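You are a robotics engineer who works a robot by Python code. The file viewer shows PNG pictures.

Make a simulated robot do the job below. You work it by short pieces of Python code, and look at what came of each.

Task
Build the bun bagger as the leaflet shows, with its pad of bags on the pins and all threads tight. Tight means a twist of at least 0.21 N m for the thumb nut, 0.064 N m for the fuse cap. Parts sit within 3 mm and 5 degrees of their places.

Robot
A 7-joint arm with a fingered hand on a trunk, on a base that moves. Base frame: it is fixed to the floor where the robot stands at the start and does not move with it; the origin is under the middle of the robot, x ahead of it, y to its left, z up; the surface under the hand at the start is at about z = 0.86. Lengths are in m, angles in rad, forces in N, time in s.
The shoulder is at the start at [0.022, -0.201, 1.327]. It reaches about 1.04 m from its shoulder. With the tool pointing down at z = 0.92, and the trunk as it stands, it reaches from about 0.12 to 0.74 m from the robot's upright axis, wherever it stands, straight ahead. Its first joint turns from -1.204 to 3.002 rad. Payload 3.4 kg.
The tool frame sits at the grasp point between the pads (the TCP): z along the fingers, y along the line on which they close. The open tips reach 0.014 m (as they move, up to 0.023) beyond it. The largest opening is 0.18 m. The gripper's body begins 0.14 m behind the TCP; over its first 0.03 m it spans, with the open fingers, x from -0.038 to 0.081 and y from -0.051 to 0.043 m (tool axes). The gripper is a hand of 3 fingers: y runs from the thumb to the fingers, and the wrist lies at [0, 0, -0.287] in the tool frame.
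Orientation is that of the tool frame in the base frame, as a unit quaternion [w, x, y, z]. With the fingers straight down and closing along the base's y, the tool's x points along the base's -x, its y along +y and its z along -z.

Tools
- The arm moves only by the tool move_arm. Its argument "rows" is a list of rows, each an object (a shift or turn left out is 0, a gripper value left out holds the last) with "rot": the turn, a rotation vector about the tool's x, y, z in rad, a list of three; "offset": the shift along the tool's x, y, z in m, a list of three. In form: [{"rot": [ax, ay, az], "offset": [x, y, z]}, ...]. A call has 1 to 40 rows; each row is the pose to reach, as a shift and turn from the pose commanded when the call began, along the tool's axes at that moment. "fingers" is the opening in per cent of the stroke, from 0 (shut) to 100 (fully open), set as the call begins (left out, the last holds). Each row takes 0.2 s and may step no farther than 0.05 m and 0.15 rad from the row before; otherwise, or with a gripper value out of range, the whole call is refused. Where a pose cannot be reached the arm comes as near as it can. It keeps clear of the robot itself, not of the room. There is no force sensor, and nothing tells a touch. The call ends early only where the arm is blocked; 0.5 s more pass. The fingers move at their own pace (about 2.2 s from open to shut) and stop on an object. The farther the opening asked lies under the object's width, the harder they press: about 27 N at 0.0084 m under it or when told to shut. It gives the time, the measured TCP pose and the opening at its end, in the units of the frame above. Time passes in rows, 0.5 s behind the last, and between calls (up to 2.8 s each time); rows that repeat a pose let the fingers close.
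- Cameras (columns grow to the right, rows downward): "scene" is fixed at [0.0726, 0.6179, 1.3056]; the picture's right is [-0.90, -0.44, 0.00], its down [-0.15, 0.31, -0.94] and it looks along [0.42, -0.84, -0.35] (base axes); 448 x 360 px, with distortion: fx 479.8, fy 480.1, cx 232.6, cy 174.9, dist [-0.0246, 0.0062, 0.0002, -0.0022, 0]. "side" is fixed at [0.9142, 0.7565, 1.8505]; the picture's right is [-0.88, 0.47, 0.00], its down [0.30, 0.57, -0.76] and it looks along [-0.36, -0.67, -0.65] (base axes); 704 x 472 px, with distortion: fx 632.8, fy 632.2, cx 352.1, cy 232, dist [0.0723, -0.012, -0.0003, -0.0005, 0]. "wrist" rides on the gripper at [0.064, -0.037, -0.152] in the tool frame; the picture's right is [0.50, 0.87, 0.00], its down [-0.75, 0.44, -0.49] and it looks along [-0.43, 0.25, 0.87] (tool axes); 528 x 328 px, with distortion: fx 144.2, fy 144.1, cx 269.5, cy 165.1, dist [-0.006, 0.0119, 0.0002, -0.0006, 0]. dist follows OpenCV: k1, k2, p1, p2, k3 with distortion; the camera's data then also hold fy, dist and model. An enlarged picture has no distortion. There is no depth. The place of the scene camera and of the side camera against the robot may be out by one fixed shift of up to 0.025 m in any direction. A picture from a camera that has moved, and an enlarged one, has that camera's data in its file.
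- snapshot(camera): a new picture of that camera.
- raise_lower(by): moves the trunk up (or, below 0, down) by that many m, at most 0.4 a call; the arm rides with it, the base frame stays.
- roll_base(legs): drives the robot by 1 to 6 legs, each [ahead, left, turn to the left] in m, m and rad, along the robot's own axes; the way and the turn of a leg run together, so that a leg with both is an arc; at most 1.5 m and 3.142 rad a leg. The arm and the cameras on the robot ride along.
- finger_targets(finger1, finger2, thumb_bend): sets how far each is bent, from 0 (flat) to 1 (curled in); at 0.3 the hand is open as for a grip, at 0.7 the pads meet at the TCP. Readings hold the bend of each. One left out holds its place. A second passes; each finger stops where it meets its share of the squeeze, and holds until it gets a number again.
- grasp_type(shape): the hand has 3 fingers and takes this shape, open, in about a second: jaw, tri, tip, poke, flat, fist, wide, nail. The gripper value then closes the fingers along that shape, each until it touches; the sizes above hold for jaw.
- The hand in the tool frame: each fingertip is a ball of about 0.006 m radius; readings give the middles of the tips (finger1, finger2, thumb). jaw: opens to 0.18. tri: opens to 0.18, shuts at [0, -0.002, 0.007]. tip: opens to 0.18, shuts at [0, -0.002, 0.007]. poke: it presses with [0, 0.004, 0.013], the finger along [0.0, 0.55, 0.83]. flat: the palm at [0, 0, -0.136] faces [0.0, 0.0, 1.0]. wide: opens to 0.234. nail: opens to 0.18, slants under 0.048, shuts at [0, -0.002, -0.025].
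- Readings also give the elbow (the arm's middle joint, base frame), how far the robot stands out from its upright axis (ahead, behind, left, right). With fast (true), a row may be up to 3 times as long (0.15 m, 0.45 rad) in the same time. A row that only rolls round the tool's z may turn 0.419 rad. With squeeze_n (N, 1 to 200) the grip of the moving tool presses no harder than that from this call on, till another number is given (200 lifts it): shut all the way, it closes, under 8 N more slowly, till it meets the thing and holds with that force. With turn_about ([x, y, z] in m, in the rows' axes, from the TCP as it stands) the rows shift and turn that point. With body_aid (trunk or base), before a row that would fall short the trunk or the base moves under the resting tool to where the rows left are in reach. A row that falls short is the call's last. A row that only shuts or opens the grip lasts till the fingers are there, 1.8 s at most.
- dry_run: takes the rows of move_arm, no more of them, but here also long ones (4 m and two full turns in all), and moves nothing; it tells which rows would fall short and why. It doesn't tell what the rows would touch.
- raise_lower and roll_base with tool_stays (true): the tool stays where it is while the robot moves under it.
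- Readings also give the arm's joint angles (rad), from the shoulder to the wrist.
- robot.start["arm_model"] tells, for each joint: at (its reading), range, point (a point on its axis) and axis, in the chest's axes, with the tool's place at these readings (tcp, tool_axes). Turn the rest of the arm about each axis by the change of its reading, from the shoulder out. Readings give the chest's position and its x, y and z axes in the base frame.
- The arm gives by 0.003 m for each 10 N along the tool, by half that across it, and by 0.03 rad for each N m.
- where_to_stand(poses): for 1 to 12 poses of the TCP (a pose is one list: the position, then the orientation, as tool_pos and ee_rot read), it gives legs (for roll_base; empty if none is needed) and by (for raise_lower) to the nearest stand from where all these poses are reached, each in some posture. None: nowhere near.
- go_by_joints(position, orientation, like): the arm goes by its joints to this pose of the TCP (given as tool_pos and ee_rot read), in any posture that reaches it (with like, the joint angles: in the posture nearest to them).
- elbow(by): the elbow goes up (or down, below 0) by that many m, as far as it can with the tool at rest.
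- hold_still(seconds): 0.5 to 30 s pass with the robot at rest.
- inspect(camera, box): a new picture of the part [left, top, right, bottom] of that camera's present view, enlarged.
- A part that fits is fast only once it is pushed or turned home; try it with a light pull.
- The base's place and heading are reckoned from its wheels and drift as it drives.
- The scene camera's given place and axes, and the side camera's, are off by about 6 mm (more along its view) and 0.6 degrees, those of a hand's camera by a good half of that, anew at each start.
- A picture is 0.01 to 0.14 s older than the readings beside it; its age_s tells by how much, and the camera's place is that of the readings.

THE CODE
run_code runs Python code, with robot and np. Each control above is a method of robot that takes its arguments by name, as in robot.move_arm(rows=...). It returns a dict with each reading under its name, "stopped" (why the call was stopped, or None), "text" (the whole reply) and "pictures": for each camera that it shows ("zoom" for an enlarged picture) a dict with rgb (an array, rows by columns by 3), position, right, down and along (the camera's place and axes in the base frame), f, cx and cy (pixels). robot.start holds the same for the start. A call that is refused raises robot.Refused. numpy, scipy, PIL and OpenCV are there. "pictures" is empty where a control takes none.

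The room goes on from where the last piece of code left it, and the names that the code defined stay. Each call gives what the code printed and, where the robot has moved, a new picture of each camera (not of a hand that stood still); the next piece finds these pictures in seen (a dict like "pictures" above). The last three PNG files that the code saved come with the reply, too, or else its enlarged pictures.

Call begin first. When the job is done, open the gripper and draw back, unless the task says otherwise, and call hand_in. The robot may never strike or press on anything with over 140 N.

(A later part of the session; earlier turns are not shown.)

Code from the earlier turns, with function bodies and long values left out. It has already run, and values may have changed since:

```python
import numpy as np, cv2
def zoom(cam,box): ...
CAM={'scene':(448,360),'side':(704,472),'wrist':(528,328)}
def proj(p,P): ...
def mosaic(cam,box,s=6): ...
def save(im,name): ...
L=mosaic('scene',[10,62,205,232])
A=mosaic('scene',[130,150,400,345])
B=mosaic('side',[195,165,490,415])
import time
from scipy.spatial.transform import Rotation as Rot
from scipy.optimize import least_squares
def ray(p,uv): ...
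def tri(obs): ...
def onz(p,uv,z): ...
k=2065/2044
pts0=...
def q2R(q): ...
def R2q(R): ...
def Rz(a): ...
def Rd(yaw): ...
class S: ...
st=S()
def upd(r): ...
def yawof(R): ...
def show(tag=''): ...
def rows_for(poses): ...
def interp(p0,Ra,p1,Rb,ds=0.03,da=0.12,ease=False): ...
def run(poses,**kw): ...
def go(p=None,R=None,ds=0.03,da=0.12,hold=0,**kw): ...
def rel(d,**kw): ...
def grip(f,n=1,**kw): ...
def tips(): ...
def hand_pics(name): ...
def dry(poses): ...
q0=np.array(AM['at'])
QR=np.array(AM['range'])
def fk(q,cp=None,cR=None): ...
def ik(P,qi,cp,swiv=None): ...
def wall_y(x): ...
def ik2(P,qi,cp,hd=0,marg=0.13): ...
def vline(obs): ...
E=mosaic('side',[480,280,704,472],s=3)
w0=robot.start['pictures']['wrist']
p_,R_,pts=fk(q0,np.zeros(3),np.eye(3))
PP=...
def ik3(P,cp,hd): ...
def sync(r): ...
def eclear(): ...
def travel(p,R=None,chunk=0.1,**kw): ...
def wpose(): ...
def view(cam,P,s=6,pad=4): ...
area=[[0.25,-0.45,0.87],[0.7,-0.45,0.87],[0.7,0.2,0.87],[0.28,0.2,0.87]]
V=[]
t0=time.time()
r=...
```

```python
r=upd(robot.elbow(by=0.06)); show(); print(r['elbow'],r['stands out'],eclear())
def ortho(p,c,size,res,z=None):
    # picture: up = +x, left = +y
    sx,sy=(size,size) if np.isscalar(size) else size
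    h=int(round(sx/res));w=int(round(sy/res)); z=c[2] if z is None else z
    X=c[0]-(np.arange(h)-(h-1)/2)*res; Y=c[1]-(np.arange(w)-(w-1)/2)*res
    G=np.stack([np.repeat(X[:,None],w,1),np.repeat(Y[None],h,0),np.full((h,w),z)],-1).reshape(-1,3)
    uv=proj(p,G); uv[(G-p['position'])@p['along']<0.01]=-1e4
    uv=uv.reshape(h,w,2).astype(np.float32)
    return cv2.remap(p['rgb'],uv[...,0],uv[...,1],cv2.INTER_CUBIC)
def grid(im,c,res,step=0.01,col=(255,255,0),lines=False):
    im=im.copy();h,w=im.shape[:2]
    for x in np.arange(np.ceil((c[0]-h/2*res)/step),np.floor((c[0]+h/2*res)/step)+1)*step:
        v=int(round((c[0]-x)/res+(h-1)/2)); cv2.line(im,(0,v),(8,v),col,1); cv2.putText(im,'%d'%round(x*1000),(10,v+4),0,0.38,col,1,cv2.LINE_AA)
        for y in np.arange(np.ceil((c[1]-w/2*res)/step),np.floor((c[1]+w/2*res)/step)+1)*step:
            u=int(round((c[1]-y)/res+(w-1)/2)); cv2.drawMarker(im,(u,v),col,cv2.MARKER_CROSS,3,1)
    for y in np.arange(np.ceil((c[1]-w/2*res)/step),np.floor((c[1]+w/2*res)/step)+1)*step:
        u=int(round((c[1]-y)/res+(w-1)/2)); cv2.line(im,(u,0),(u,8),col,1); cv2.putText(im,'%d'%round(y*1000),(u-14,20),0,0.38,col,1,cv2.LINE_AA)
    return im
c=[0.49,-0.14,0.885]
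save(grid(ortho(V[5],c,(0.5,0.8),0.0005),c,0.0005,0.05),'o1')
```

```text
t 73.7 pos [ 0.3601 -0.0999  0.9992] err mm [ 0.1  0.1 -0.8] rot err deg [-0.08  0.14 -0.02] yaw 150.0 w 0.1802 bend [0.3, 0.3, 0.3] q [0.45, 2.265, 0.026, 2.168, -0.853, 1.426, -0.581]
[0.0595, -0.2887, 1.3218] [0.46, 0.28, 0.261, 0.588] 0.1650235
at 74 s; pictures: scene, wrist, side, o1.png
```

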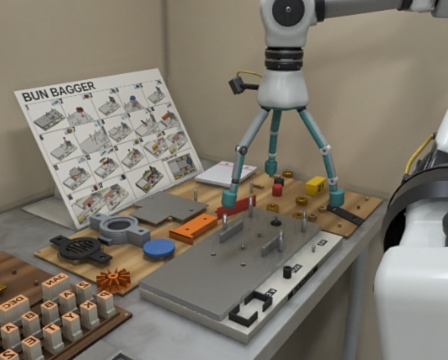

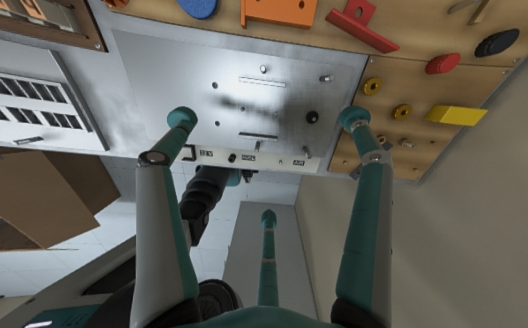

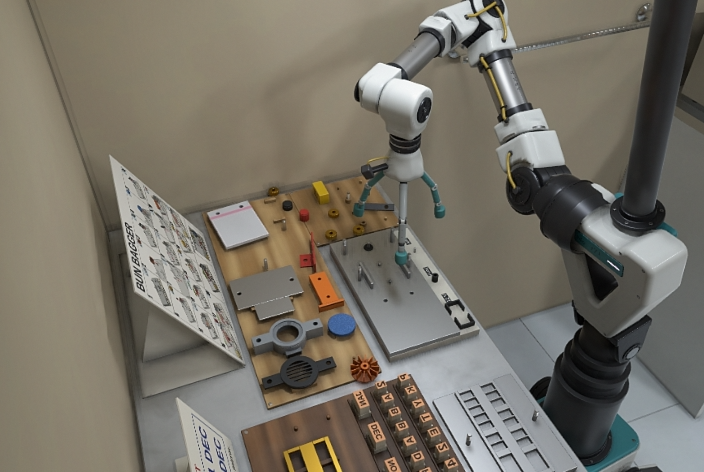

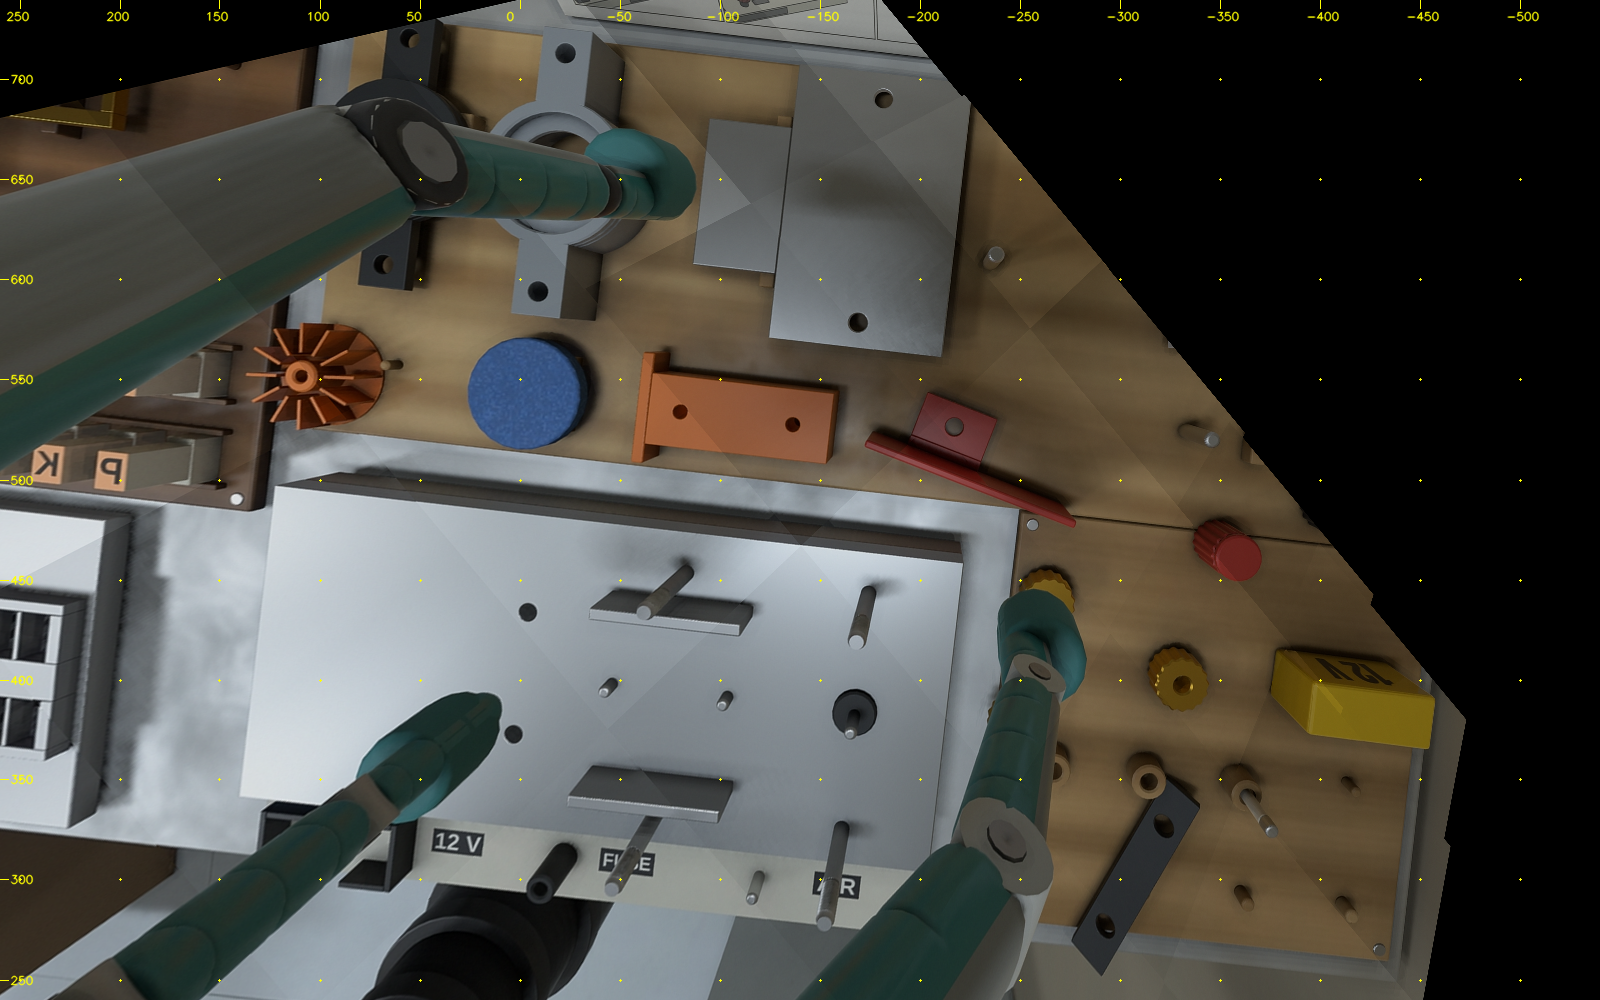

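```python
from scipy import ndimage as ndi
def cR(p): return np.stack([p['right'],p['down'],p['along']],1)
def orthon(M): 
    u,_,vt=np.linalg.svd(M); return u@vt
def adj(p,x,world=None):
    q=dict(p); R=orthon(cR(p)); pos=np.array(p['position'])+R@x[:3]; R=R@Rot.from_rotvec(x[3:6]).as_matrix()
    if world is not None:
        Rw=Rot.from_rotvec(world[3:6]).as_matrix(); c0=p['mp']; pos=c0+Rw@(pos-c0)+world[:3]; R=Rw@R
    q['position']=pos;q['right'],q['down'],q['along']=R.T; return q
TH=np.linspace(0,2*np.pi,72,endpoint=False)
def circle(p,c,r,search=0.005,res=0.0001,rtol=0.12,dbg=False):
    size=2*(r*(1+rtol)+search)+0.002
    im=ortho(p,c,size,res).astype(np.float32)
    if (im.sum(2)==0).mean()>0.02: return None
    dist=np.linalg.norm(np.array(c)-p['position']); sg=max(1.2,0.6*dist/p['f']/res)
    l=np.log(im+12); gx=ndi.gaussian_filter(l,(sg,sg,0),order=(0,1,0)); gy=ndi.gaussian_filter(l,(sg,sg,0),order=(1,0,0))
    h=im.shape[0]; m=(h-1)/2; n=int(search/res); best=(-1,)
    mi=int(round(m))
    for rr in np.linspace(1-rtol,1+rtol,5)*r/res:
        acc=np.zeros((2*n+1,2*n+1),np.float32)
        for t in TH[::2]:
            dx,dy=int(round(rr*np.cos(t))),int(round(rr*np.sin(t)))
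            sl=(slice(mi-n+dy,mi+n+1+dy),slice(mi-n+dx,mi+n+1+dx))
            acc+=np.sqrt(np.abs(gx[sl]*np.cos(t)+gy[sl]*np.sin(t)).mean(2)*sg)
        i=np.unravel_index(acc.argmax(),acc.shape)
        if acc[i]>best[0]: best=(acc[i],mi-n+i[1],mi-n+i[0],rr)
    sc,u,v,rr=best
    for it in range(2):
        ds=np.arange(-3,3.01,0.25)*max(1,sg/1.5); U=u+(rr+ds[None])*np.cos(TH)[:,None]; Vv=v+(rr+ds[None])*np.sin(TH)[:,None]
        g=sum(np.abs(ndi.map_coordinates(gx[...,k_],[Vv,U],order=1)*np.cos(TH)[:,None]+ndi.map_coordinates(gy[...,k_],[Vv,U],order=1)*np.sin(TH)[:,None]) for k_ in range(3))
        j=g.argmax(1); ok=(j>0)&(j<len(ds)-1); eu=U[np.arange(72),j][ok]; ev=Vv[np.arange(72),j][ok]
        if ok.sum()<20: return None
        s=least_squares(lambda x:np.hypot(eu-x[0],ev-x[1])-x[2],[u,v,rr],loss='soft_l1',f_scale=0.5); u,v,rr=s.x
    q=(np.abs(s.fun)<max(1.2,sg*0.6)).sum()/72
    X=np.array([c[0]-(v-m)*res,c[1]-(u-m)*res,c[2]])
    out=dict(X=X,r=rr*res,q=q,sc=sc/36,uv=proj(p,X)[0])
    if dbg:
        d=im.astype(np.uint8).copy(); cv2.circle(d,(int(u*16),int(v*16)),int(rr*16),(0,255,0),1,cv2.LINE_AA,4); out['im']=d
    return out
LM={'H1':([.434,-.004,.888],.0044),'H2':([.373,.003,.888],.0044),'nz1':([.528,-.136,.885],.0036),'nz2':([.534,-.080,.885],.0036),
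'pl1':([.690,-.182,.882],.0045),'pl2':([.578,-.169,.882],.0045),'hs1':([.705,-.028,.895],.0045),'hs2':([.593,-.015,.895],.0045),'gr2':([.607,.068,.882],.0045),
'bar1':([.322,-.325,.873],.005),'bar2':([.268,-.297,.873],.005),'red':([.525,-.219,.870],.0045),'pad1':([.645,-.447,.884],.0045),'pad2':([.583,-.447,.884],.0045),'fuseh':([.303,-.017,.895],.0075),'nutA':([.394,-.332,.882],.0045)}
for n,(c,r) in LM.items():
    obs=[]
    for i,p in enumerate(V):
        o=circle(p,c,r,search=0.009,res=0.00015,rtol=0.2)
        if o and o['q']>0.6: obs.append((i,o))
    print(n,[(i,*np.round(o['X'][:2]*1000,1),round(o['r']*1000,1),round(o['q'],1)) for i,o in obs].__repr__().replace('np.float64',''))
```

```text
H1 [(1, (438.8), (-7.3), (4.6), (1.0)), (5, (435.4), (-6.3), (4.4), (0.9))]
H2 [(1, (378.7), (-0.3), (4.6), (1.0)), (5, (375.1), (0.8), (4.3), (0.9))]
nz1 [(1, (529.4), (-135.8), (3.6), (1.0)), (2, (523.4), (-145.0), (3.6), (1.0)), (5, (527.7), (-136.3), (3.6), (1.0)), (6, (536.9), (-138.3), (3.5), (1.0))]
nz2 [(1, (535.9), (-79.5), (3.6), (1.0)), (2, (529.9), (-88.7), (3.7), (1.0)), (5, (534.1), (-80.1), (3.6), (1.0)), (6, (543.4), (-82.0), (3.5), (1.0))]
pl1 [(5, (691.3), (-181.6), (4.2), (0.8))]
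pl2 [(5, (578.9), (-169.0), (4.6), (0.9)), (6, (586.3), (-171.3), (4.6), (0.8))]
hs1 [(5, (707.9), (-29.7), (4.8), (1.0))]
hs2 [(1, (595.3), (-16.2), (4.8), (1.0)), (5, (593.3), (-16.4), (4.7), (1.0))]
gr2 [(1, (610.0), (71.8), (4.8), (1.0)), (4, (606.5), (60.1), (4.9), (0.8)), (5, (608.2), (71.3), (4.8), (0.9))]
bar1 [(6, (326.9), (-329.2), (3.9), (0.7))]
bar2 [(6, (275.4), (-297.4), (4.6), (0.6))]
red [(5, (524.3), (-217.8), (5.1), (1.0)), (6, (533.5), (-220.0), (3.9), (0.6))]
pad1 []
pad2 []
fuseh [(1, (308.8), (-18.1), (6.9), (0.8)), (7, (302.1), (-24.9), (6.9), (0.8))]
nutA [(5, (395.7), (-332.4), (4.3), (0.7)), (6, (403.0), (-335.1), (4.3), (1.0)), (7, (389.6), (-337.9), (4.3), (0.8))]
at 74 s; pictures: none, as the robot has not moved
```

```python
MNT=np.zeros(6); XL={n:np.array(c,float) for n,(c,r) in LM.items()}; RL={n:r for n,(c,r) in LM.items()}
PV=[np.zeros(6) for _ in V]; FX={'scene':np.zeros(6),'side':np.zeros(6)}
def detect(views,search,qmin=0.7,res=0.00012):
    O=[]
    for n in XL:
        for i,p in views:
            o=circle(p,XL[n],RL[n],search=search,res=res,rtol=0.12)
            if o and o['q']>qmin: O.append((n,i,o['uv'],o['r']))
    return O
def BA(O,fixed=False,sp=0.0006,sr=0.002):
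    global MNT,PV
    names=[n for n in XL if sum(o[0]==n for o in O)>=2]; O=[o for o in O if o[0] in names]
    nv=len(V)
    def unpack(x): return x[:6],x[6:6+6*nv].reshape(nv,6),x[6+6*nv:18+6*nv].reshape(2,6),x[18+6*nv:].reshape(-1,3)
    def f(x):
        m,pv,fx,X=unpack(x); cams={i:adj(V[i],m,pv[i]) for i in range(nv)}; cams['A']=adj(A,fx[0]); cams['L']=adj(L,fx[0]); cams['B']=adj(B,fx[1])
        r=[]
        for n,i,uv,_ in O:
            p=cams[i]; Xi=X[names.index(n)]; d=(Xi-p['position'])@p['along']
            r.append((proj(p,Xi)[0]-uv)*d/p['f']/0.00015)
        return np.r_[np.concatenate(r),m[:3]/0.005,m[3:]/0.008,(pv[:,:3]/sp).ravel(),(pv[:,3:]/sr).ravel(),(fx[:,:3]/0.03).ravel(),(fx[:,3:]/0.02).ravel()]
    x0=np.r_[MNT,np.ravel(PV),FX['scene'],FX['side'],np.ravel([XL[n] for n in names])]
    s=least_squares(f,x0,loss='soft_l1',f_scale=1.5,x_scale=0.001,max_nfev=40)
    MNT,pv,fx,X=unpack(s.x); PV=list(pv); FX['scene'],FX['side']=fx
    for n,x in zip(names,X): XL[n]=x.copy(); RL[n]=float(np.median([o[3] for o in O if o[0]==n]))
    e=np.linalg.norm(s.fun[:2*len(O)].reshape(-1,2),axis=1)*0.15
    print('n',len(O),'median err mm',np.median(e).round(3),'bad',[(o[0],o[1],round(x,1)) for o,x in zip(O,e) if x>0.5]); print('mount',MNT*1000)
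    return O,e
for it,se in enumerate((0.009,0.006,0.004)):
    O=detect([(i,adj(V[i],MNT,PV[i])) for i in range(len(V))],se,res=0.00015)
    O,e=BA(O)
print(np.array(PV)*1000)
for n in XL: print(n,XL[n],round(RL[n]*1000,2),sum(o[0]==n for o in O))
```

```text
n 23 median err mm 0.027 bad []
mount [ 1.8593 -6.1682 -3.0657  3.1508 -0.7086  1.7838]
n 51 median err mm 0.051 bad []
mount [ 1.0543 -6.3554 -3.046   3.4345  0.6145  2.3372]
n 57 median err mm 0.056 bad []
mount [ 1.0249 -6.2654 -3.1182  3.4778  0.7008  2.3808]
[[-0.2317  0.3354  0.5811 -1.6234  0.5434 -0.3858]
 [-0.6578  0.3202 -0.2755  0.0703  1.1695 -0.169 ]
 [ 0.3516 -0.3137 -0.1938  0.2313  0.1877  0.5254]
 [ 0.0692 -0.476  -0.314  -0.4247 -0.3773 -0.1315]
 [-0.2875  0.1045  0.7655 -0.0358  0.273  -0.0923]
 [-0.0417 -0.3824 -0.0804 -0.7661 -0.1782 -0.7628]
 [ 0.1332 -0.3101 -0.2704  1.0332 -0.2957  0.9598]
 [ 0.6802  0.9169  0.0171  0.2338 -0.5649 -0.0214]]
H1 [ 0.4409 -0.0153  0.8891] 4.53 8
H2 [ 0.3814 -0.0083  0.8891] 4.55 8
nz1 [ 0.5315 -0.1434  0.8828] 3.57 7
nz2 [ 0.5381 -0.0869  0.8827] 3.59 7
pl1 [ 0.69  -0.182  0.882] 4.5 0
pl2 [ 0.578 -0.169  0.882] 4.5 0
hs1 [ 0.705 -0.028  0.895] 4.5 0
hs2 [ 0.5977 -0.0235  0.8931] 4.74 7
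gr2 [0.613 0.065 0.879] 4.84 5
bar1 [ 0.322 -0.325  0.873] 5.0 0
bar2 [ 0.268 -0.297  0.873] 5.0 0
red [ 0.5281 -0.2254  0.8693] 4.84 4
pad1 [ 0.645 -0.447  0.884] 4.5 0
pad2 [ 0.583 -0.447  0.884] 4.5 0
fuseh [ 0.3112 -0.0253  0.8947] 6.83 6
nutA [ 0.3973 -0.341   0.8789] 4.35 5
at 74 s; pictures: none, as the robot has not moved
```

```python
def tiltR(yaw,ax,deg): return Rot.from_rotvec(np.array(ax,float)/np.linalg.norm(ax)*np.radians(deg)).as_matrix()@Rd(yaw)
near=[[0.29,-0.2,0.88],[0.62,-0.25,0.88],[0.62,0.08,0.88],[0.3,0.02,0.88]]
travel([0.45,-0.05,1.04],100); show()
for P,R in [([0.45,-0.08,1.04],tiltR(100,[1,0,0],-25)),([0.45,0.0,1.04],tiltR(100,[1,0,0],20))]:
    r=travel(P,R); show(); print(eclear()); V.append(view('wrist',near)); PV.append(np.zeros(6))
travel([0.45,-0.05,1.04],Rd(100)); travel([0.5,-0.12,1.04],-10); show(); print(eclear())
r=travel([0.55,-0.17,1.02],tiltR(-10,[0,1,0],-15)); show(); print(eclear())
V.append(view('wrist',near+[[0.72,-0.45,0.87],[0.9,-0.45,1.17],[0.93,0,1.17],[0.75,0,0.87]])); PV.append(np.zeros(6))
save(cv2.resize(V[-1]['rgb'],None,fx=0.3,fy=0.3,interpolation=cv2.INTER_AREA),'o1')
```

```text
t 76.6 pos [ 0.4482 -0.0504  1.0384] err mm [-1.8 -0.4 -1.6] rot err deg [0.07 0.09 0.14] yaw 100.1 w 0.1802 bend [0.3, 0.3, 0.3] q [0.07, 2.372, 0.384, 1.908, -0.778, 1.447, 0.332]
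 t 78.1 pos [ 0.4488 -0.0802  1.0384] err mm [-1.2 -0.2 -1.6] rot err deg [-0.33 -0.13  0.18] yaw 101.2 w 0.1802 bend [0.3, 0.3, 0.3] q [-0.094, 2.494, 0.621, 1.929, -1.056, 1.674, 0.555]
0.2575944
 t 80.2 pos [0.4499 0.0013 1.0389] err mm [-0.1  1.3 -1.1] rot err deg [-0.21 -0.07  0.03] yaw 100.7 w 0.1802 bend [0.3, 0.3, 0.3] q [-0.152, 2.072, 0.684, 1.916, -0.768, 1.44, 0.435]
0.144353
 t 86.6 pos [ 0.498  -0.12    1.0387] err mm [-2.   0.  -1.3] rot err deg [ 0.12  0.1  -0.21] yaw -10.2 w 0.1802 bend [0.3, 0.3, 0.3] q [0.017, 2.349, 0.302, 1.712, -0.82, 1.489, 2.059]
0.2035631
 t 87.7 pos [ 0.5479 -0.1701  1.0206] err mm [-2.1 -0.1  0.6] rot err deg [ 0.1   0.12 -0.17] yaw -10.5 w 0.1802 bend [0.3, 0.3, 0.3] q [0.099, 2.196, 0.248, 1.756, -1.028, 1.293, 2.053]
0.16226409999999997
at 88 s; pictures: scene, wrist, side, o1.png
```

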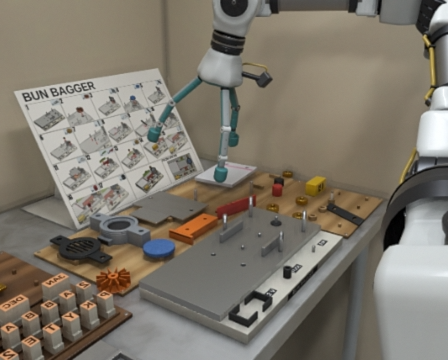

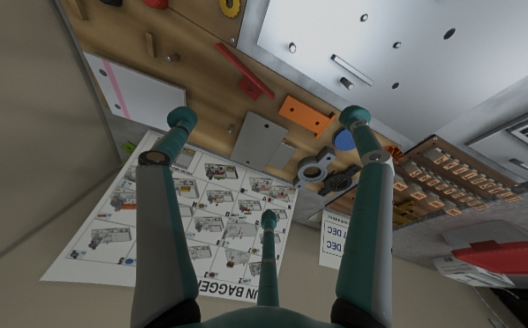

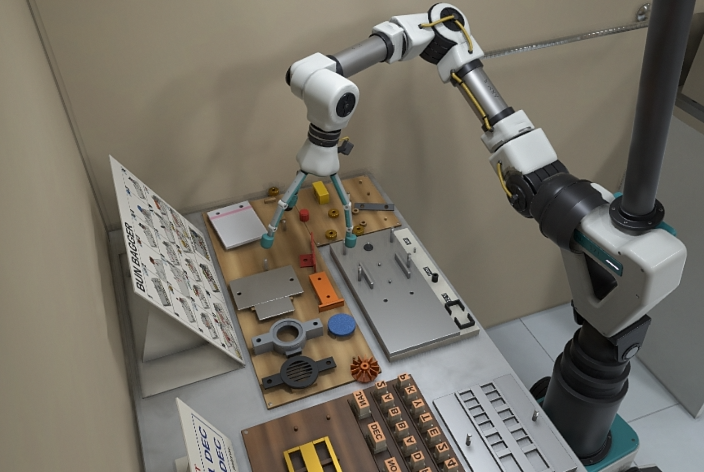

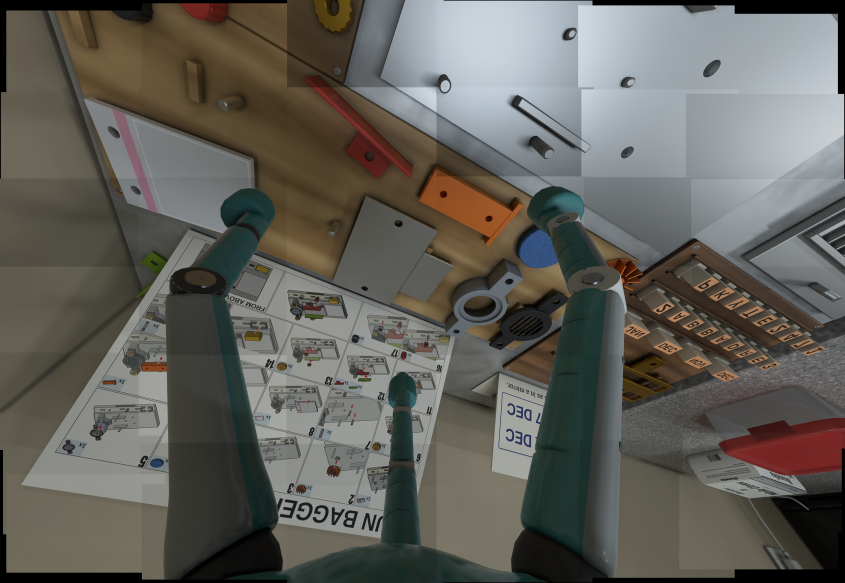

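```python
travel([0.5,-0.08,1.04],Rd(-10))
O=detect([(i,adj(V[i],MNT,PV[i])) for i in range(len(V))],0.004,res=0.00015); O,e=BA(O)
man=[]
for n,m_ in (('H1','H1'),('H2','H2'),('nz1','nz1'),('nz2','nz2'),('fuseh','fuseh'),('nutA','nutA')):
    man+= [(n,'A',np.array(pts0[m_][0],float),RL[n]),(n,'B',np.array(pts0[m_][1])*k,RL[n])]
man+=[('hs2','A',np.array([70.,482]),RL['hs2']),('hs2','B',np.array([716,951])*k,RL['hs2']),('gr2','B',np.array([795,1185])*k,RL['gr2']),('gr2','L',np.array([556.,1160]),RL['gr2'])]
_=BA(O+man); print(FX)
Ac,Bc,Lc=adj(A,FX['scene']),adj(B,FX['side']),adj(L,FX['scene'])
for n in ('pl1','pl2','bar1','bar2','pad1','pad2','nutB','nutC','nutwall','screw1','screw2','screw3'):
    X,e_=tri([(Ac,pts0[n][0]),(Bc,np.array(pts0[n][1])*k)]); XL[n]=X; RL.setdefault(n,0.0044 if n[0]=='n' else 0.0032); print(n,X,e_)
XL['hs1']=tri([(Lc,(528,914)),(Bc,np.array((378,1050))*k)])[0]; XL['gr1']=tri([(Lc,(297,1053)),(Bc,np.array((442,1295))*k)])[0]; RL['gr1']=RL['gr2']; RL['hs1']=RL['hs2']
for n in ('screw1','screw2','screw3'): XL.pop(n)
for it in range(2):
    O=detect([(i,adj(V[i],MNT,PV[i])) for i in range(len(V))]+[('A',adj(A,FX['scene'])),('L',adj(L,FX['scene'])),('B',adj(B,FX['side']))],0.003,res=0.00015); O,e=BA(O)
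print(FX);print(np.array(PV)*1000)
for n in XL: print(n,XL[n],round(RL[n]*1000,2),[o[1] for o in O if o[0]==n])
```

```text
n 80 median err mm 0.053 bad []
mount [ 1.4234 -5.6987 -4.6515  3.5831  0.017   4.245 ]
n 96 median err mm 0.064 bad []
mount [ 1.4003 -5.6084 -4.681   3.7946  0.0803  4.3187]
{'scene': array([-0.0126,  0.0036,  0.0165,  0.0034, -0.0062, -0.0102]), 'side': array([-0.0141,  0.0046, -0.0068,  0.0035,  0.0007,  0.0031])}
pl1 [ 0.6988 -0.1894  0.8788] [0.0001 0.0001]
pl2 [ 0.5836 -0.1761  0.8784] [0.0001 0.0001]
bar1 [ 0.3205 -0.3345  0.8747] [0. 0.]
bar2 [ 0.2688 -0.3038  0.8745] [0.0004 0.0004]
pad1 [ 0.651  -0.4665  0.8831] [0.0002 0.0002]
pad2 [ 0.5907 -0.4658  0.8829] [0.0003 0.0003]
nutB [ 0.4385 -0.2733  0.8797] [0.0001 0.0001]
nutC [ 0.3734 -0.2565  0.8797] [0. 0.]
nutwall [ 0.4904 -0.5007  0.8761] [0.0001 0.0001]
screw1 [ 0.2702 -0.2437  0.8662] [0.0001 0.0001]
screw2 [ 0.4637 -0.4796  0.866 ] [0.0001 0.0001]
screw3 [ 0.45   -0.4775  0.8664] [0. 0.]
n 137 median err mm 0.053 bad [('pl2', 8, np.float64(0.6))]
mount [ 1.4352 -5.5567 -4.7202  3.8293 -0.0811  4.4432]
n 137 median err mm 0.056 bad [('pl2', 8, np.float64(0.7)), ('nutC', 'B', np.float64(0.6))]
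mount [ 1.461  -5.4968 -4.8038  3.7674 -0.2498  4.7872]
{'scene': array([-0.0136,  0.0034,  0.0165,  0.0038, -0.0053, -0.0115]), 'side': array([-0.0172,  0.0063, -0.0058,  0.0049,  0.0029,  0.0026])}
[[ 0.2644  0.064   0.5924 -1.1316  0.7522  0.0202]
 [-0.23    0.5074 -0.4225  0.9681  0.6885 -0.0009]
 [ 0.2807 -0.0514 -0.3551  0.5427 -0.1329  0.5895]
 [ 0.1343 -0.612  -0.3794 -0.5643  0.0822 -0.0364]
 [ 0.1129  0.2006  0.4669 -0.477   1.0396 -0.3189]
 [ 0.2743 -0.4254 -0.12   -1.0466 -1.025  -0.607 ]
 [ 0.285  -0.7968 -0.4713  1.6294 -0.2337  1.5369]
 [ 0.6537  1.2863 -0.1208  0.4621 -0.1306  0.0627]
 [-1.4203 -0.326  -0.2442 -0.466  -0.1582 -0.575 ]
 [-0.2787 -0.0349  0.3324 -0.6656  0.65   -0.6259]
 [-0.7916  0.5095  1.2836  0.2903  0.4425  0.131 ]]
H1 [ 0.4413 -0.0152  0.8903] 4.53 [0, 1, 2, 3, 4, 5, 6, 7, 8, 9, 10, 'A', 'L', 'B']
H2 [ 0.3817 -0.0081  0.8902] 4.53 [0, 1, 2, 3, 4, 5, 6, 7, 8, 9, 10, 'B']
nz1 [ 0.5317 -0.1438  0.8839] 3.57 [0, 1, 2, 3, 4, 5, 6, 8, 10, 'A', 'L', 'B']
nz2 [ 0.5385 -0.0872  0.8839] 3.59 [0, 1, 2, 3, 4, 5, 6, 8, 9, 10, 'A', 'L', 'B']
pl1 [ 0.6982 -0.1898  0.8785] 4.57 [5, 6, 10, 'B']
pl2 [ 0.5832 -0.1762  0.8784] 4.66 [4, 5, 6, 8, 'B']
hs1 [ 0.7135 -0.0376  0.8943] 4.7 [0, 4, 5, 6, 10, 'L', 'B']
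hs2 [ 0.5984 -0.0239  0.8943] 4.75 [0, 1, 2, 3, 4, 5, 6, 8, 9, 10, 'A', 'L', 'B']
gr2 [0.6139 0.0649 0.8801] 4.85 [1, 3, 4, 5, 6, 8, 9, 10, 'B']
bar1 [ 0.3205 -0.3345  0.8747] 5.0 []
bar2 [ 0.2688 -0.3038  0.8745] 5.0 []
red [ 0.528  -0.2259  0.8706] 4.85 [4, 5, 6, 7, 8, 10, 'B']
pad1 [ 0.6503 -0.4658  0.8837] 4.93 [0, 2, 4, 10, 'B']
pad2 [ 0.5902 -0.465   0.8837] 4.91 [2, 3, 6, 10, 'B']
fuseh [ 0.3113 -0.025   0.8958] 6.89 [0, 1, 2, 3, 4, 7, 8, 9, 'B']
nutA [ 0.3968 -0.3414  0.8801] 4.35 [0, 5, 6, 7, 8, 'B']
nutB [ 0.4385 -0.273   0.8799] 4.36 [0, 2, 3, 7, 8, 'B']
nutC [ 0.3736 -0.2563  0.8807] 5.13 [0, 1, 6, 8, 'B']
nutwall [ 0.4904 -0.5007  0.8761] 4.4 []
gr1 [0.7291 0.0512 0.88  ] 4.76 [0, 3, 4, 10, 'B']
at 90 s; pictures: scene, wrist, side
```

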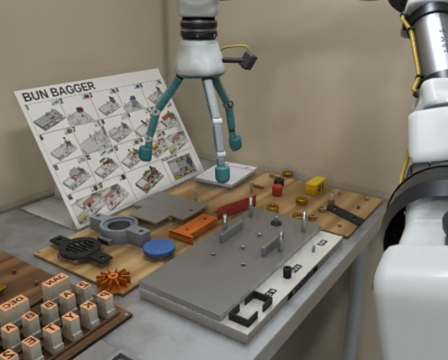

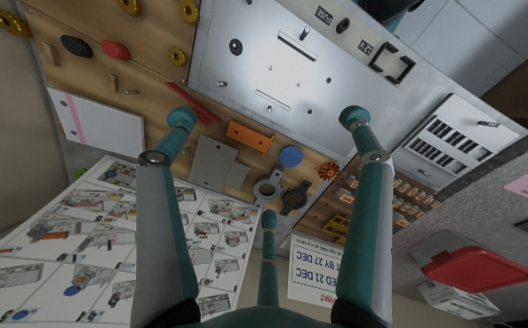

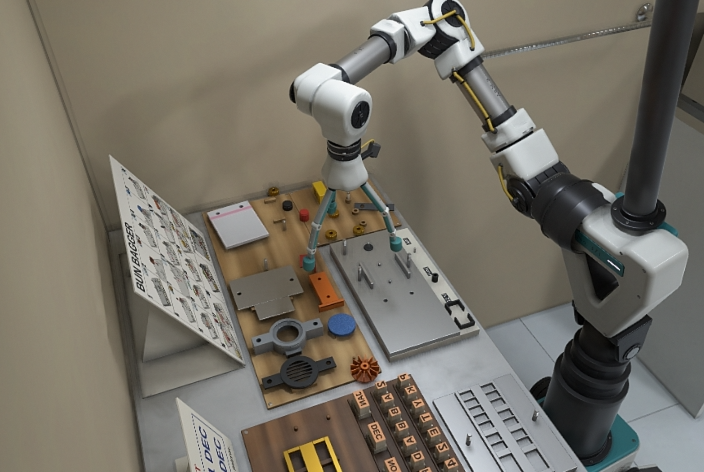

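```python
Ac,Bc,Lc=adj(A,FX['scene']),adj(B,FX['side']),adj(L,FX['scene']); VC=[adj(V[i],MNT,PV[i]) for i in range(len(V))]
Hh=cv2.getPerspectiveTransform(np.float32([[27,175],[884,40],[1160,650],[410,1000]]),np.float32([[0,0],[2000,0],[2000,1560],[0,1560]]))
LR=cv2.warpPerspective(L['rgb'],Hh,(2000,1560),flags=cv2.INTER_CUBIC)
sift=cv2.SIFT_create(); g=lambda im:cv2.cvtColor(im,cv2.COLOR_RGB2GRAY)
k1,d1=sift.detectAndCompute(g(LR),None)
def regleaf(im):
    k2,d2=sift.detectAndCompute(g(im),None)
    ms=[m for m,n in cv2.BFMatcher().knnMatch(d2,d1,k=2) if m.distance<0.8*n.distance]
    Hm,inl=cv2.findHomography(np.float32([k2[m.queryIdx].pt for m in ms]),np.float32([k1[m.trainIdx].pt for m in ms]),cv2.RANSAC,4); print(inl.sum())
    return cv2.warpPerspective(im,Hm,(2000,1560),flags=cv2.INTER_CUBIC)
LW=regleaf(V[10]['rgb'])
save(LR[170:],'o1'); save(cv2.resize(LW[1160:,780:],None,fx=1.3,fy=1.3,interpolation=cv2.INTER_CUBIC),'o2')
```

```text
758
at 90 s; pictures: o1.png, o2.png
```

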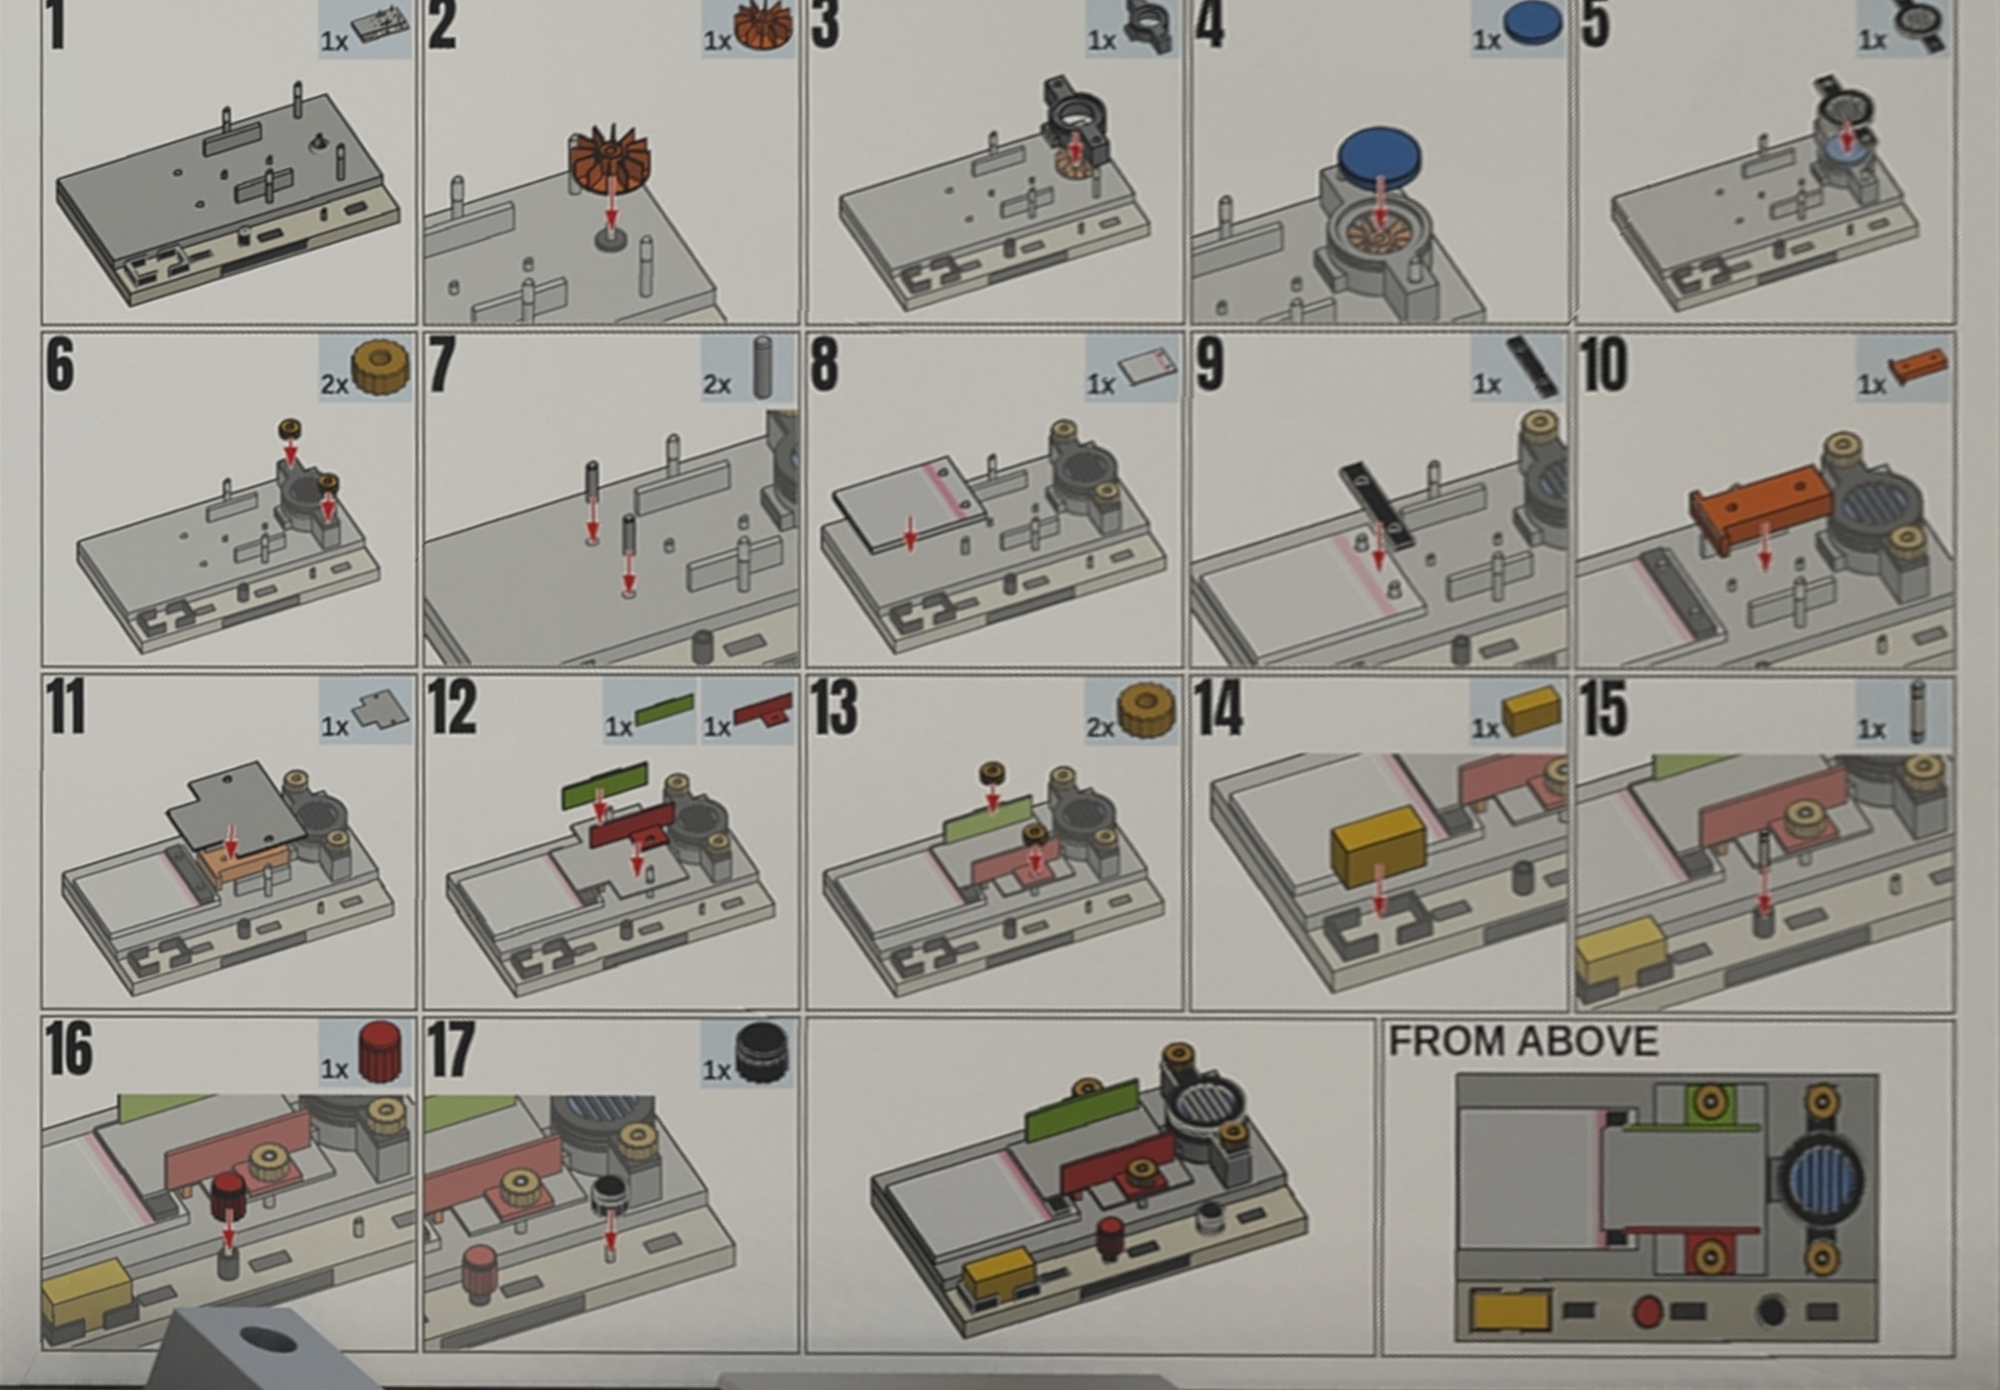

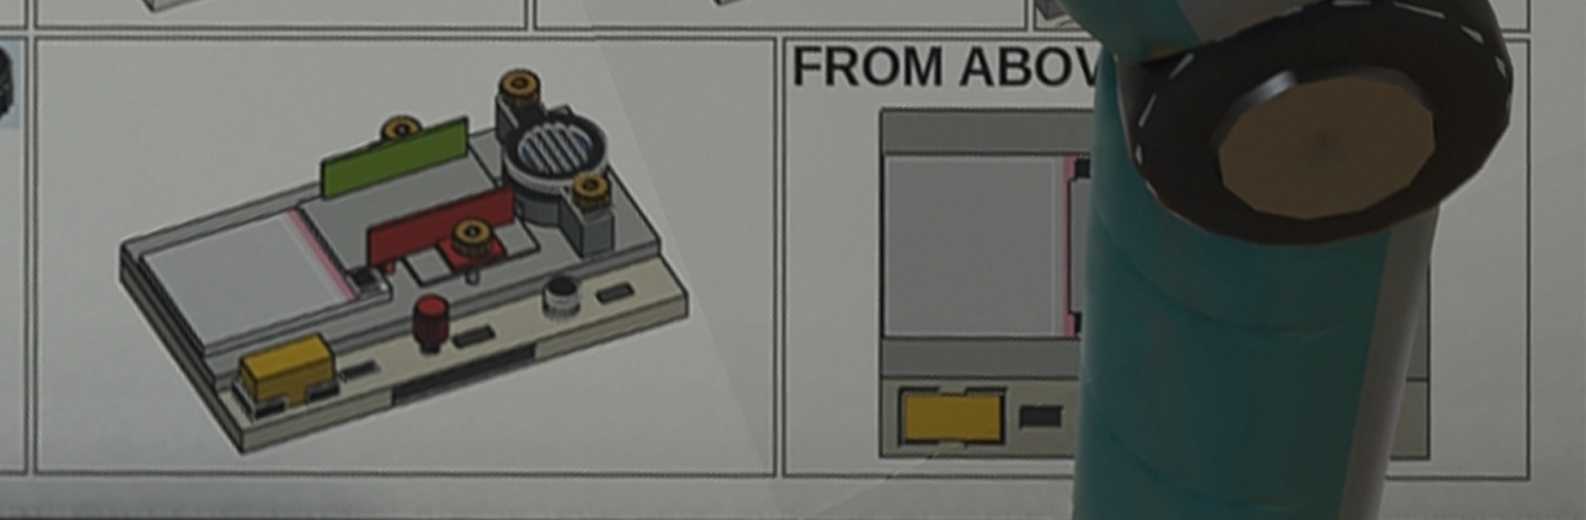

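```python
def tc(c,r,views,search=0.002,qmin=0.6,rtol=0.15,n=2,name='',res=0.00012):
    c=np.array(c,float)
    for it in range(n):
        obs=[]
        for p in views:
            o=circle(p,c,r,search=search,res=res,rtol=rtol)
            if o and o['q']>qmin: obs.append((p,o['uv'],o['r']))
        if len(obs)<2: print(name,'few',len(obs)); return c,r
        while True:
            X,e=tri([o[:2] for o in obs])
            if e.max()<0.0004 or len(obs)<=3: break
            obs.pop(int(e.argmax()))
        c=X; r=float(np.median([o[2] for o in obs])); search=min(search,0.0015); rtol=0.08
    print(name,c,'r %.2f'%(r*1000),'n',len(obs),'e %.2f'%(e.max()*1000)); return c,r
def ab(a,b,P=None): 
    X,e=tri([(Ac if P is None else P,a),(Bc,np.array(b)*k)]); return X
G={}
for n,a,b,r in [('S1',(727,279),(890,448),.0032),('S2',(1047,362),(1177,376),.0032),('S3',(571,385),(981,612),.0032),('S4',(908,483),(1279,532),.0032),
  ('shaft',(877,399),(1034,468),.0023),('disc',(876,436),(1034,494),.011),('peg1',(777,497),(1100,591),.0023),('peg2',(677,572),(1163,693),.0023),('air',(1102,574),(1312,501),.0023),
  ('pinA',(396,235),(417,566),.0032),('pinB',(730,188),(528,336),.0032),('cap',(885,214),(650,281),.011),('knob',(895,176),(550,230),.012),('fuse',(1213,243),(913,163),.0024),('filter',(178,578),(874,955),.0275)]:
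    X=ab(a,b); print('   ',X); G[n]=tc(X,r,VC+[Bc],name=n,rtol=0.25 if r<0.005 else 0.1)
X=ab((618,1272),(1011,1204),Lc); print(X); G['imp']=tc(X,0.003,VC+[Bc],name='imp',rtol=0.25); tc(X,0.007,VC+[Bc],name='hub')
```

```text
[ 0.4494 -0.183   0.9331]
S1 [ 0.4497 -0.1824  0.9338] r 2.96 n 9 e 0.11
    [ 0.3345 -0.169   0.9331]
S2 [ 0.3345 -0.1687  0.9337] r 2.97 n 9 e 0.23
    [ 0.4601 -0.0935  0.9292]
S3 [ 0.4603 -0.0931  0.9296] r 3.00 n 10 e 0.13
    [ 0.345  -0.0798  0.9291]
S4 [ 0.3451 -0.0793  0.9296] r 2.95 n 10 e 0.15
    [ 0.3921 -0.1756  0.9053]
shaft [ 0.3921 -0.1757  0.9056] r 3.00 n 8 e 0.14
    [ 0.3919 -0.1756  0.8922]
disc [ 0.3921 -0.1756  0.892 ] r 11.02 n 6 e 0.07
    [ 0.3993 -0.113   0.8967]
peg1 [ 0.3994 -0.1128  0.8971] r 1.96 n 9 e 0.26
    [ 0.406  -0.0567  0.8963]
peg2 [ 0.406  -0.0562  0.8967] r 1.98 n 8 e 0.15
    [ 0.2995 -0.1244  0.89  ]
air [ 0.2992 -0.124   0.8899] r 2.03 n 7 e 0.33
    [ 0.6147 -0.2458  0.8952]
pinA [ 0.6151 -0.2456  0.8948] r 3.96 n 3 e 0.11
    [ 0.5246 -0.3503  0.8953]
pinB [ 0.5248 -0.3499  0.8948] r 3.98 n 5 e 0.22
    [ 0.4647 -0.3649  0.8904]
cap [ 0.4654 -0.3653  0.8899] r 11.35 n 8 e 0.21
    [ 0.4835 -0.4238  0.8833]
knob [ 0.4842 -0.4243  0.883 ] r 12.29 n 6 e 0.26
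    [ 0.3379 -0.3755  0.8986]
fuse [ 0.338  -0.3754  0.8986] r 2.88 n 4 e 0.21
    [ 0.5477 -0.0079  0.8815]
filter [ 0.5479 -0.0078  0.8824] r 28.34 n 8 e 0.17
[0.5575 0.1046 0.8811]
imp [0.5573 0.1049 0.8815] r 3.13 n 8 e 0.07
hub [0.5574 0.1049 0.8815] r 8.08 n 8 e 0.08
at 90 s; pictures: none, as the robot has not moved
```

```python
ANG=np.degrees(np.arctan2(*(XL['H1']-XL['H2'])[[1,0]])); print('ANG',ANG,np.degrees(np.arctan2(*(G['S1'][0]-G['S2'][0])[[1,0]])),np.degrees(np.arctan2(*(G['S3'][0]-G['S4'][0])[[1,0]])))
O0=np.r_[((G['S1'][0]+G['S2'][0])/2)[:2],0]
def loc(X): return np.round((Rz(ANG).T@(np.array(X)-O0))*1000,1)
for n in G: print(n,loc(G[n][0]),round(G[n][1]*1000,2))
for n in XL: print(n,loc(XL[n]),round(RL[n]*1000,2))
for n,a,b in [('deck far-left',(57,781),(1162,1130)),('deck near-left',(541,989),(1583,996)),('deck nl bottom',(543,1028),(1581,1019)),('strip corner',(708,1103),(1697,984)),('strip bottom',(706,1162),(1696,1014)),('deck far right',(742,339),(803,477)),
 ('rib1 a',(547,503),(1056,711)),('rib1 b',(674,420),(984,587)),('rib2 a',(797,582),(1278,648)),
 ('bat holder o1',(594,975),(1580,967)),('bat holder o2',(716,1021),(1670,940)),('o3',(856,880),(1574,808)),('o4',(743,838),(1490,833)),
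 ('pad c1',(391,164),(184,494)),('pad c1 bot',(391,181),(188,508)),('pad c2',(613,208),(439,412)),('pad c3',(765,103),(312,216)),('pad c4',(556,67),(70,287)),
 ('plate c1',(476,327),(573,601)),('plate c2',(321,413),(646,761)),('plate c3',(19,318),(257,867)),('plate c4',(187,243),(201,700)),('tongue1',(161,435),(593,869)),('tongue2',(3,384),(383,929)),
 ('noz1',(527,403),(771,640)),('noz2',(443,379),(678,663)),('noz3',(375,520),(888,809)),('noz3b',(376,568),(889,843)),('noz4',(237,477),(738,851)),
 ('red e1',(529,345),(714,592)),('red e1b',(531,416),(715,643)),('red e2',(755,267),(694,405)),
 ('bat1',(1110,222),(796,175)),('bat1b',(1109,277),(797,226)),('bat2',(1053,207),(745,184)),('bat3',(1175,168),(751,98)),('bat4',(1122,156),(699,106)),
 ('bar c1',(1204,316),(951,228)),('bar c2',(1407,421),(1189,235)),('bar c3',(1376,450),(1188,273)),('board',(1308,519),(1232,354)),('fusecup',(1209,296),(913,207)),('cupA',(1154,345),(957,274))]:
    X,e=tri([(Ac,a),(Bc,np.array(b)*k)]); print(n,X,loc(X),round(e[0]*1000,1))
```

```text
ANG -6.8286168752489145 -6.764127412144611 -6.791754183118619
S1 [ 58.    0.1 933.8] 2.96
S2 [-58.   -0.1 933.7] 2.97
S3 [ 57.9  90.  929.6] 3.0
S4 [-58.1  89.9 929.6] 2.95
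shaft [  0.   -0.1 905.6] 3.0
disc [ -0.  -0. 892.] 11.02
peg1 [ -0.2  63.2 897.1] 1.96
peg2 [ -0.3 120.2 896.7] 1.98
air [-98.3  40.1 889.9] 2.03
pinA [229.8 -43.  894.8] 3.96
pinB [ 152.5 -157.4  894.8] 3.98
cap [  95.3 -179.7  889.9] 11.35
knob [ 121. -236.  883.] 12.29
fuse [ -29.9 -204.9  898.6] 2.88
filter [134.8 185.1 882.4] 28.34
imp [130.7 298.1 881.5] 3.13
H1 [ 29.8 165.  890.3] 4.53
H2 [-30.2 165.  890.2] 4.53
nz1 [134.9  48.1 883.9] 3.57
nz2 [134.8 105.1 883.9] 3.59
pl1 [305.6  22.3 878.5] 4.57
pl2 [189.8  22.1 878.4] 4.66
hs1 [302.8 175.2 894.3] 4.7
hs2 [186.8 175.1 894.3] 4.75
gr2 [191.6 265.2 880.1] 4.85
bar1 [ -52.2 -166.3  874.7] 5.0
bar2 [-107.2 -142.   874.5] 5.0
red [140.9 -33.9 870.6] 4.85
pad1 [ 290.9 -257.5  883.7] 4.93
pad2 [ 231.1 -263.9  883.7] 4.91
fuseh [-98.1 139.9 895.8] 6.89
nutA [  24.4 -164.1  880.1] 4.35
nutB [ 57.7 -91.3 879.9] 4.36
nutC [ -8.8 -82.3 880.7] 5.13
nutwall [ 136.3 -311.2  876.1] 4.4
gr1 [307.7 265.2 880. ] 4.76
deck far-left [0.504  0.1074 0.8895] [ 77.4 294.3 889.5] 0.1
deck near-left [0.3527 0.1254 0.8894] [-74.9 294.1 889.4] 0.2
deck nl bottom [0.3523 0.1257 0.8786] [-75.3 294.4 878.6] 0.2
strip corner [0.3081 0.1305 0.8771] [-119.8  293.9  877.1] 0.4
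strip bottom [0.3073 0.1321 0.8627] [-120.7  295.4  862.7] 0.1
deck far right [ 0.4637 -0.228   0.8906] [ 77.4 -43.6 890.6] 0.3
rib1 a [ 0.4496 -0.0577  0.9074] [ 43.1 123.9 907.4] 0.2
rib1 b [ 0.441  -0.1257  0.9074] [ 42.7  55.3 907.4] 0.4
rib2 a [ 0.3645 -0.0471  0.908 ] [-42.7 124.3 908. ] 0.0
bat holder o1 [0.3452 0.1135 0.8879] [-80.9 281.4 887.9] 0.1
bat holder o2 [0.3121 0.1184 0.8894] [-114.3  282.3  889.4] 0.5
o3 [0.3049 0.0532 0.8895] [-113.8  216.8  889.5] 0.5
o4 [0.3371 0.0489 0.889 ] [-81.3 216.3 889. ] 0.5
pad c1 [ 0.6737 -0.3394  0.8826] [ 299.1 -129.2  882.6] 0.0
pad c1 bot [ 0.6733 -0.3387  0.8755] [ 298.6 -128.5  875.5] 0.2
pad c2 [ 0.5693 -0.337   0.8833] [ 195.1 -139.3  883.3] 0.2
pad c3 [ 0.5673 -0.4798  0.8837] [ 210.2 -281.3  883.7] 0.2
pad c4 [ 0.6719 -0.4815  0.8835] [ 314.3 -270.5  883.5] 0.1
plate c1 [ 0.5649 -0.2184  0.8782] [176.7 -22.  878.2] 0.1
plate c2 [ 0.5757 -0.1306  0.8779] [176.9  66.5 877.9] 0.4
plate c3 [ 0.7161 -0.1476  0.8779] [318.4  66.3 877.9] 0.2
plate c4 [ 0.7046 -0.2362  0.8774] [317.5 -23.1 877.4] 0.9
tongue1 [ 0.6138 -0.0919  0.8777] [210.2 109.4 877.7] 0.2
tongue2 [ 0.6878 -0.1021  0.8761] [284.9 108.1 876.1] 0.3
noz1 [ 0.5116 -0.1592  0.8841] [116.7  30.5 884.1] 0.2
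noz2 [ 0.5469 -0.1642  0.8837] [152.4  29.7 883.7] 0.3
noz3 [ 0.5131 -0.0638  0.8836] [106.9 125.4 883.6] 0.1
noz3b [ 0.5131 -0.0634  0.8669] [106.8 125.7 866.9] 0.3
noz4 [ 0.5683 -0.0704  0.883 ] [162.4 125.4 883. ] 0.5
red e1 [ 0.5233 -0.1823  0.8941] [131.1   8.9 894.1] 0.0
red e1b [ 0.5233 -0.1838  0.8666] [131.3   7.4 866.6] 0.1
red e2 [ 0.4836 -0.2828  0.8938] [103.6 -95.7 893.8] 0.4
bat1 [ 0.3829 -0.3961  0.8928] [  17.1 -220.1  892.8] 1.7
bat1b [ 0.3828 -0.396   0.8682] [  17.  -220.   868.2] 0.2
bat2 [ 0.4061 -0.3973  0.8948] [  40.3 -218.5  894.8] 2.3
bat3 [ 0.3755 -0.4533  0.896 ] [  16.5 -277.7  896. ] 0.1
bat4 [ 0.3984 -0.4573  0.8963] [  39.8 -279.   896.3] 0.4
bar c1 [ 0.3329 -0.3511  0.8791] [ -37.9 -181.4  879.1] 0.0
bar c2 [ 0.2472 -0.3005  0.8777] [-129.  -141.3  877.7] 0.7
bar c3 [ 0.2546 -0.2882  0.8697] [-123.1 -128.2  869.7] 0.1
board [ 0.2641 -0.2376  0.8653] [-119.7  -76.9  865.3] 0.8
fusecup [ 0.338  -0.3752  0.8766] [ -30.  -204.7  876.6] 0.6
cupA [ 0.3436 -0.3261  0.8755] [ -30.2 -155.2  875.5] 0.4
at 90 s; pictures: none, as the robot has not moved
```

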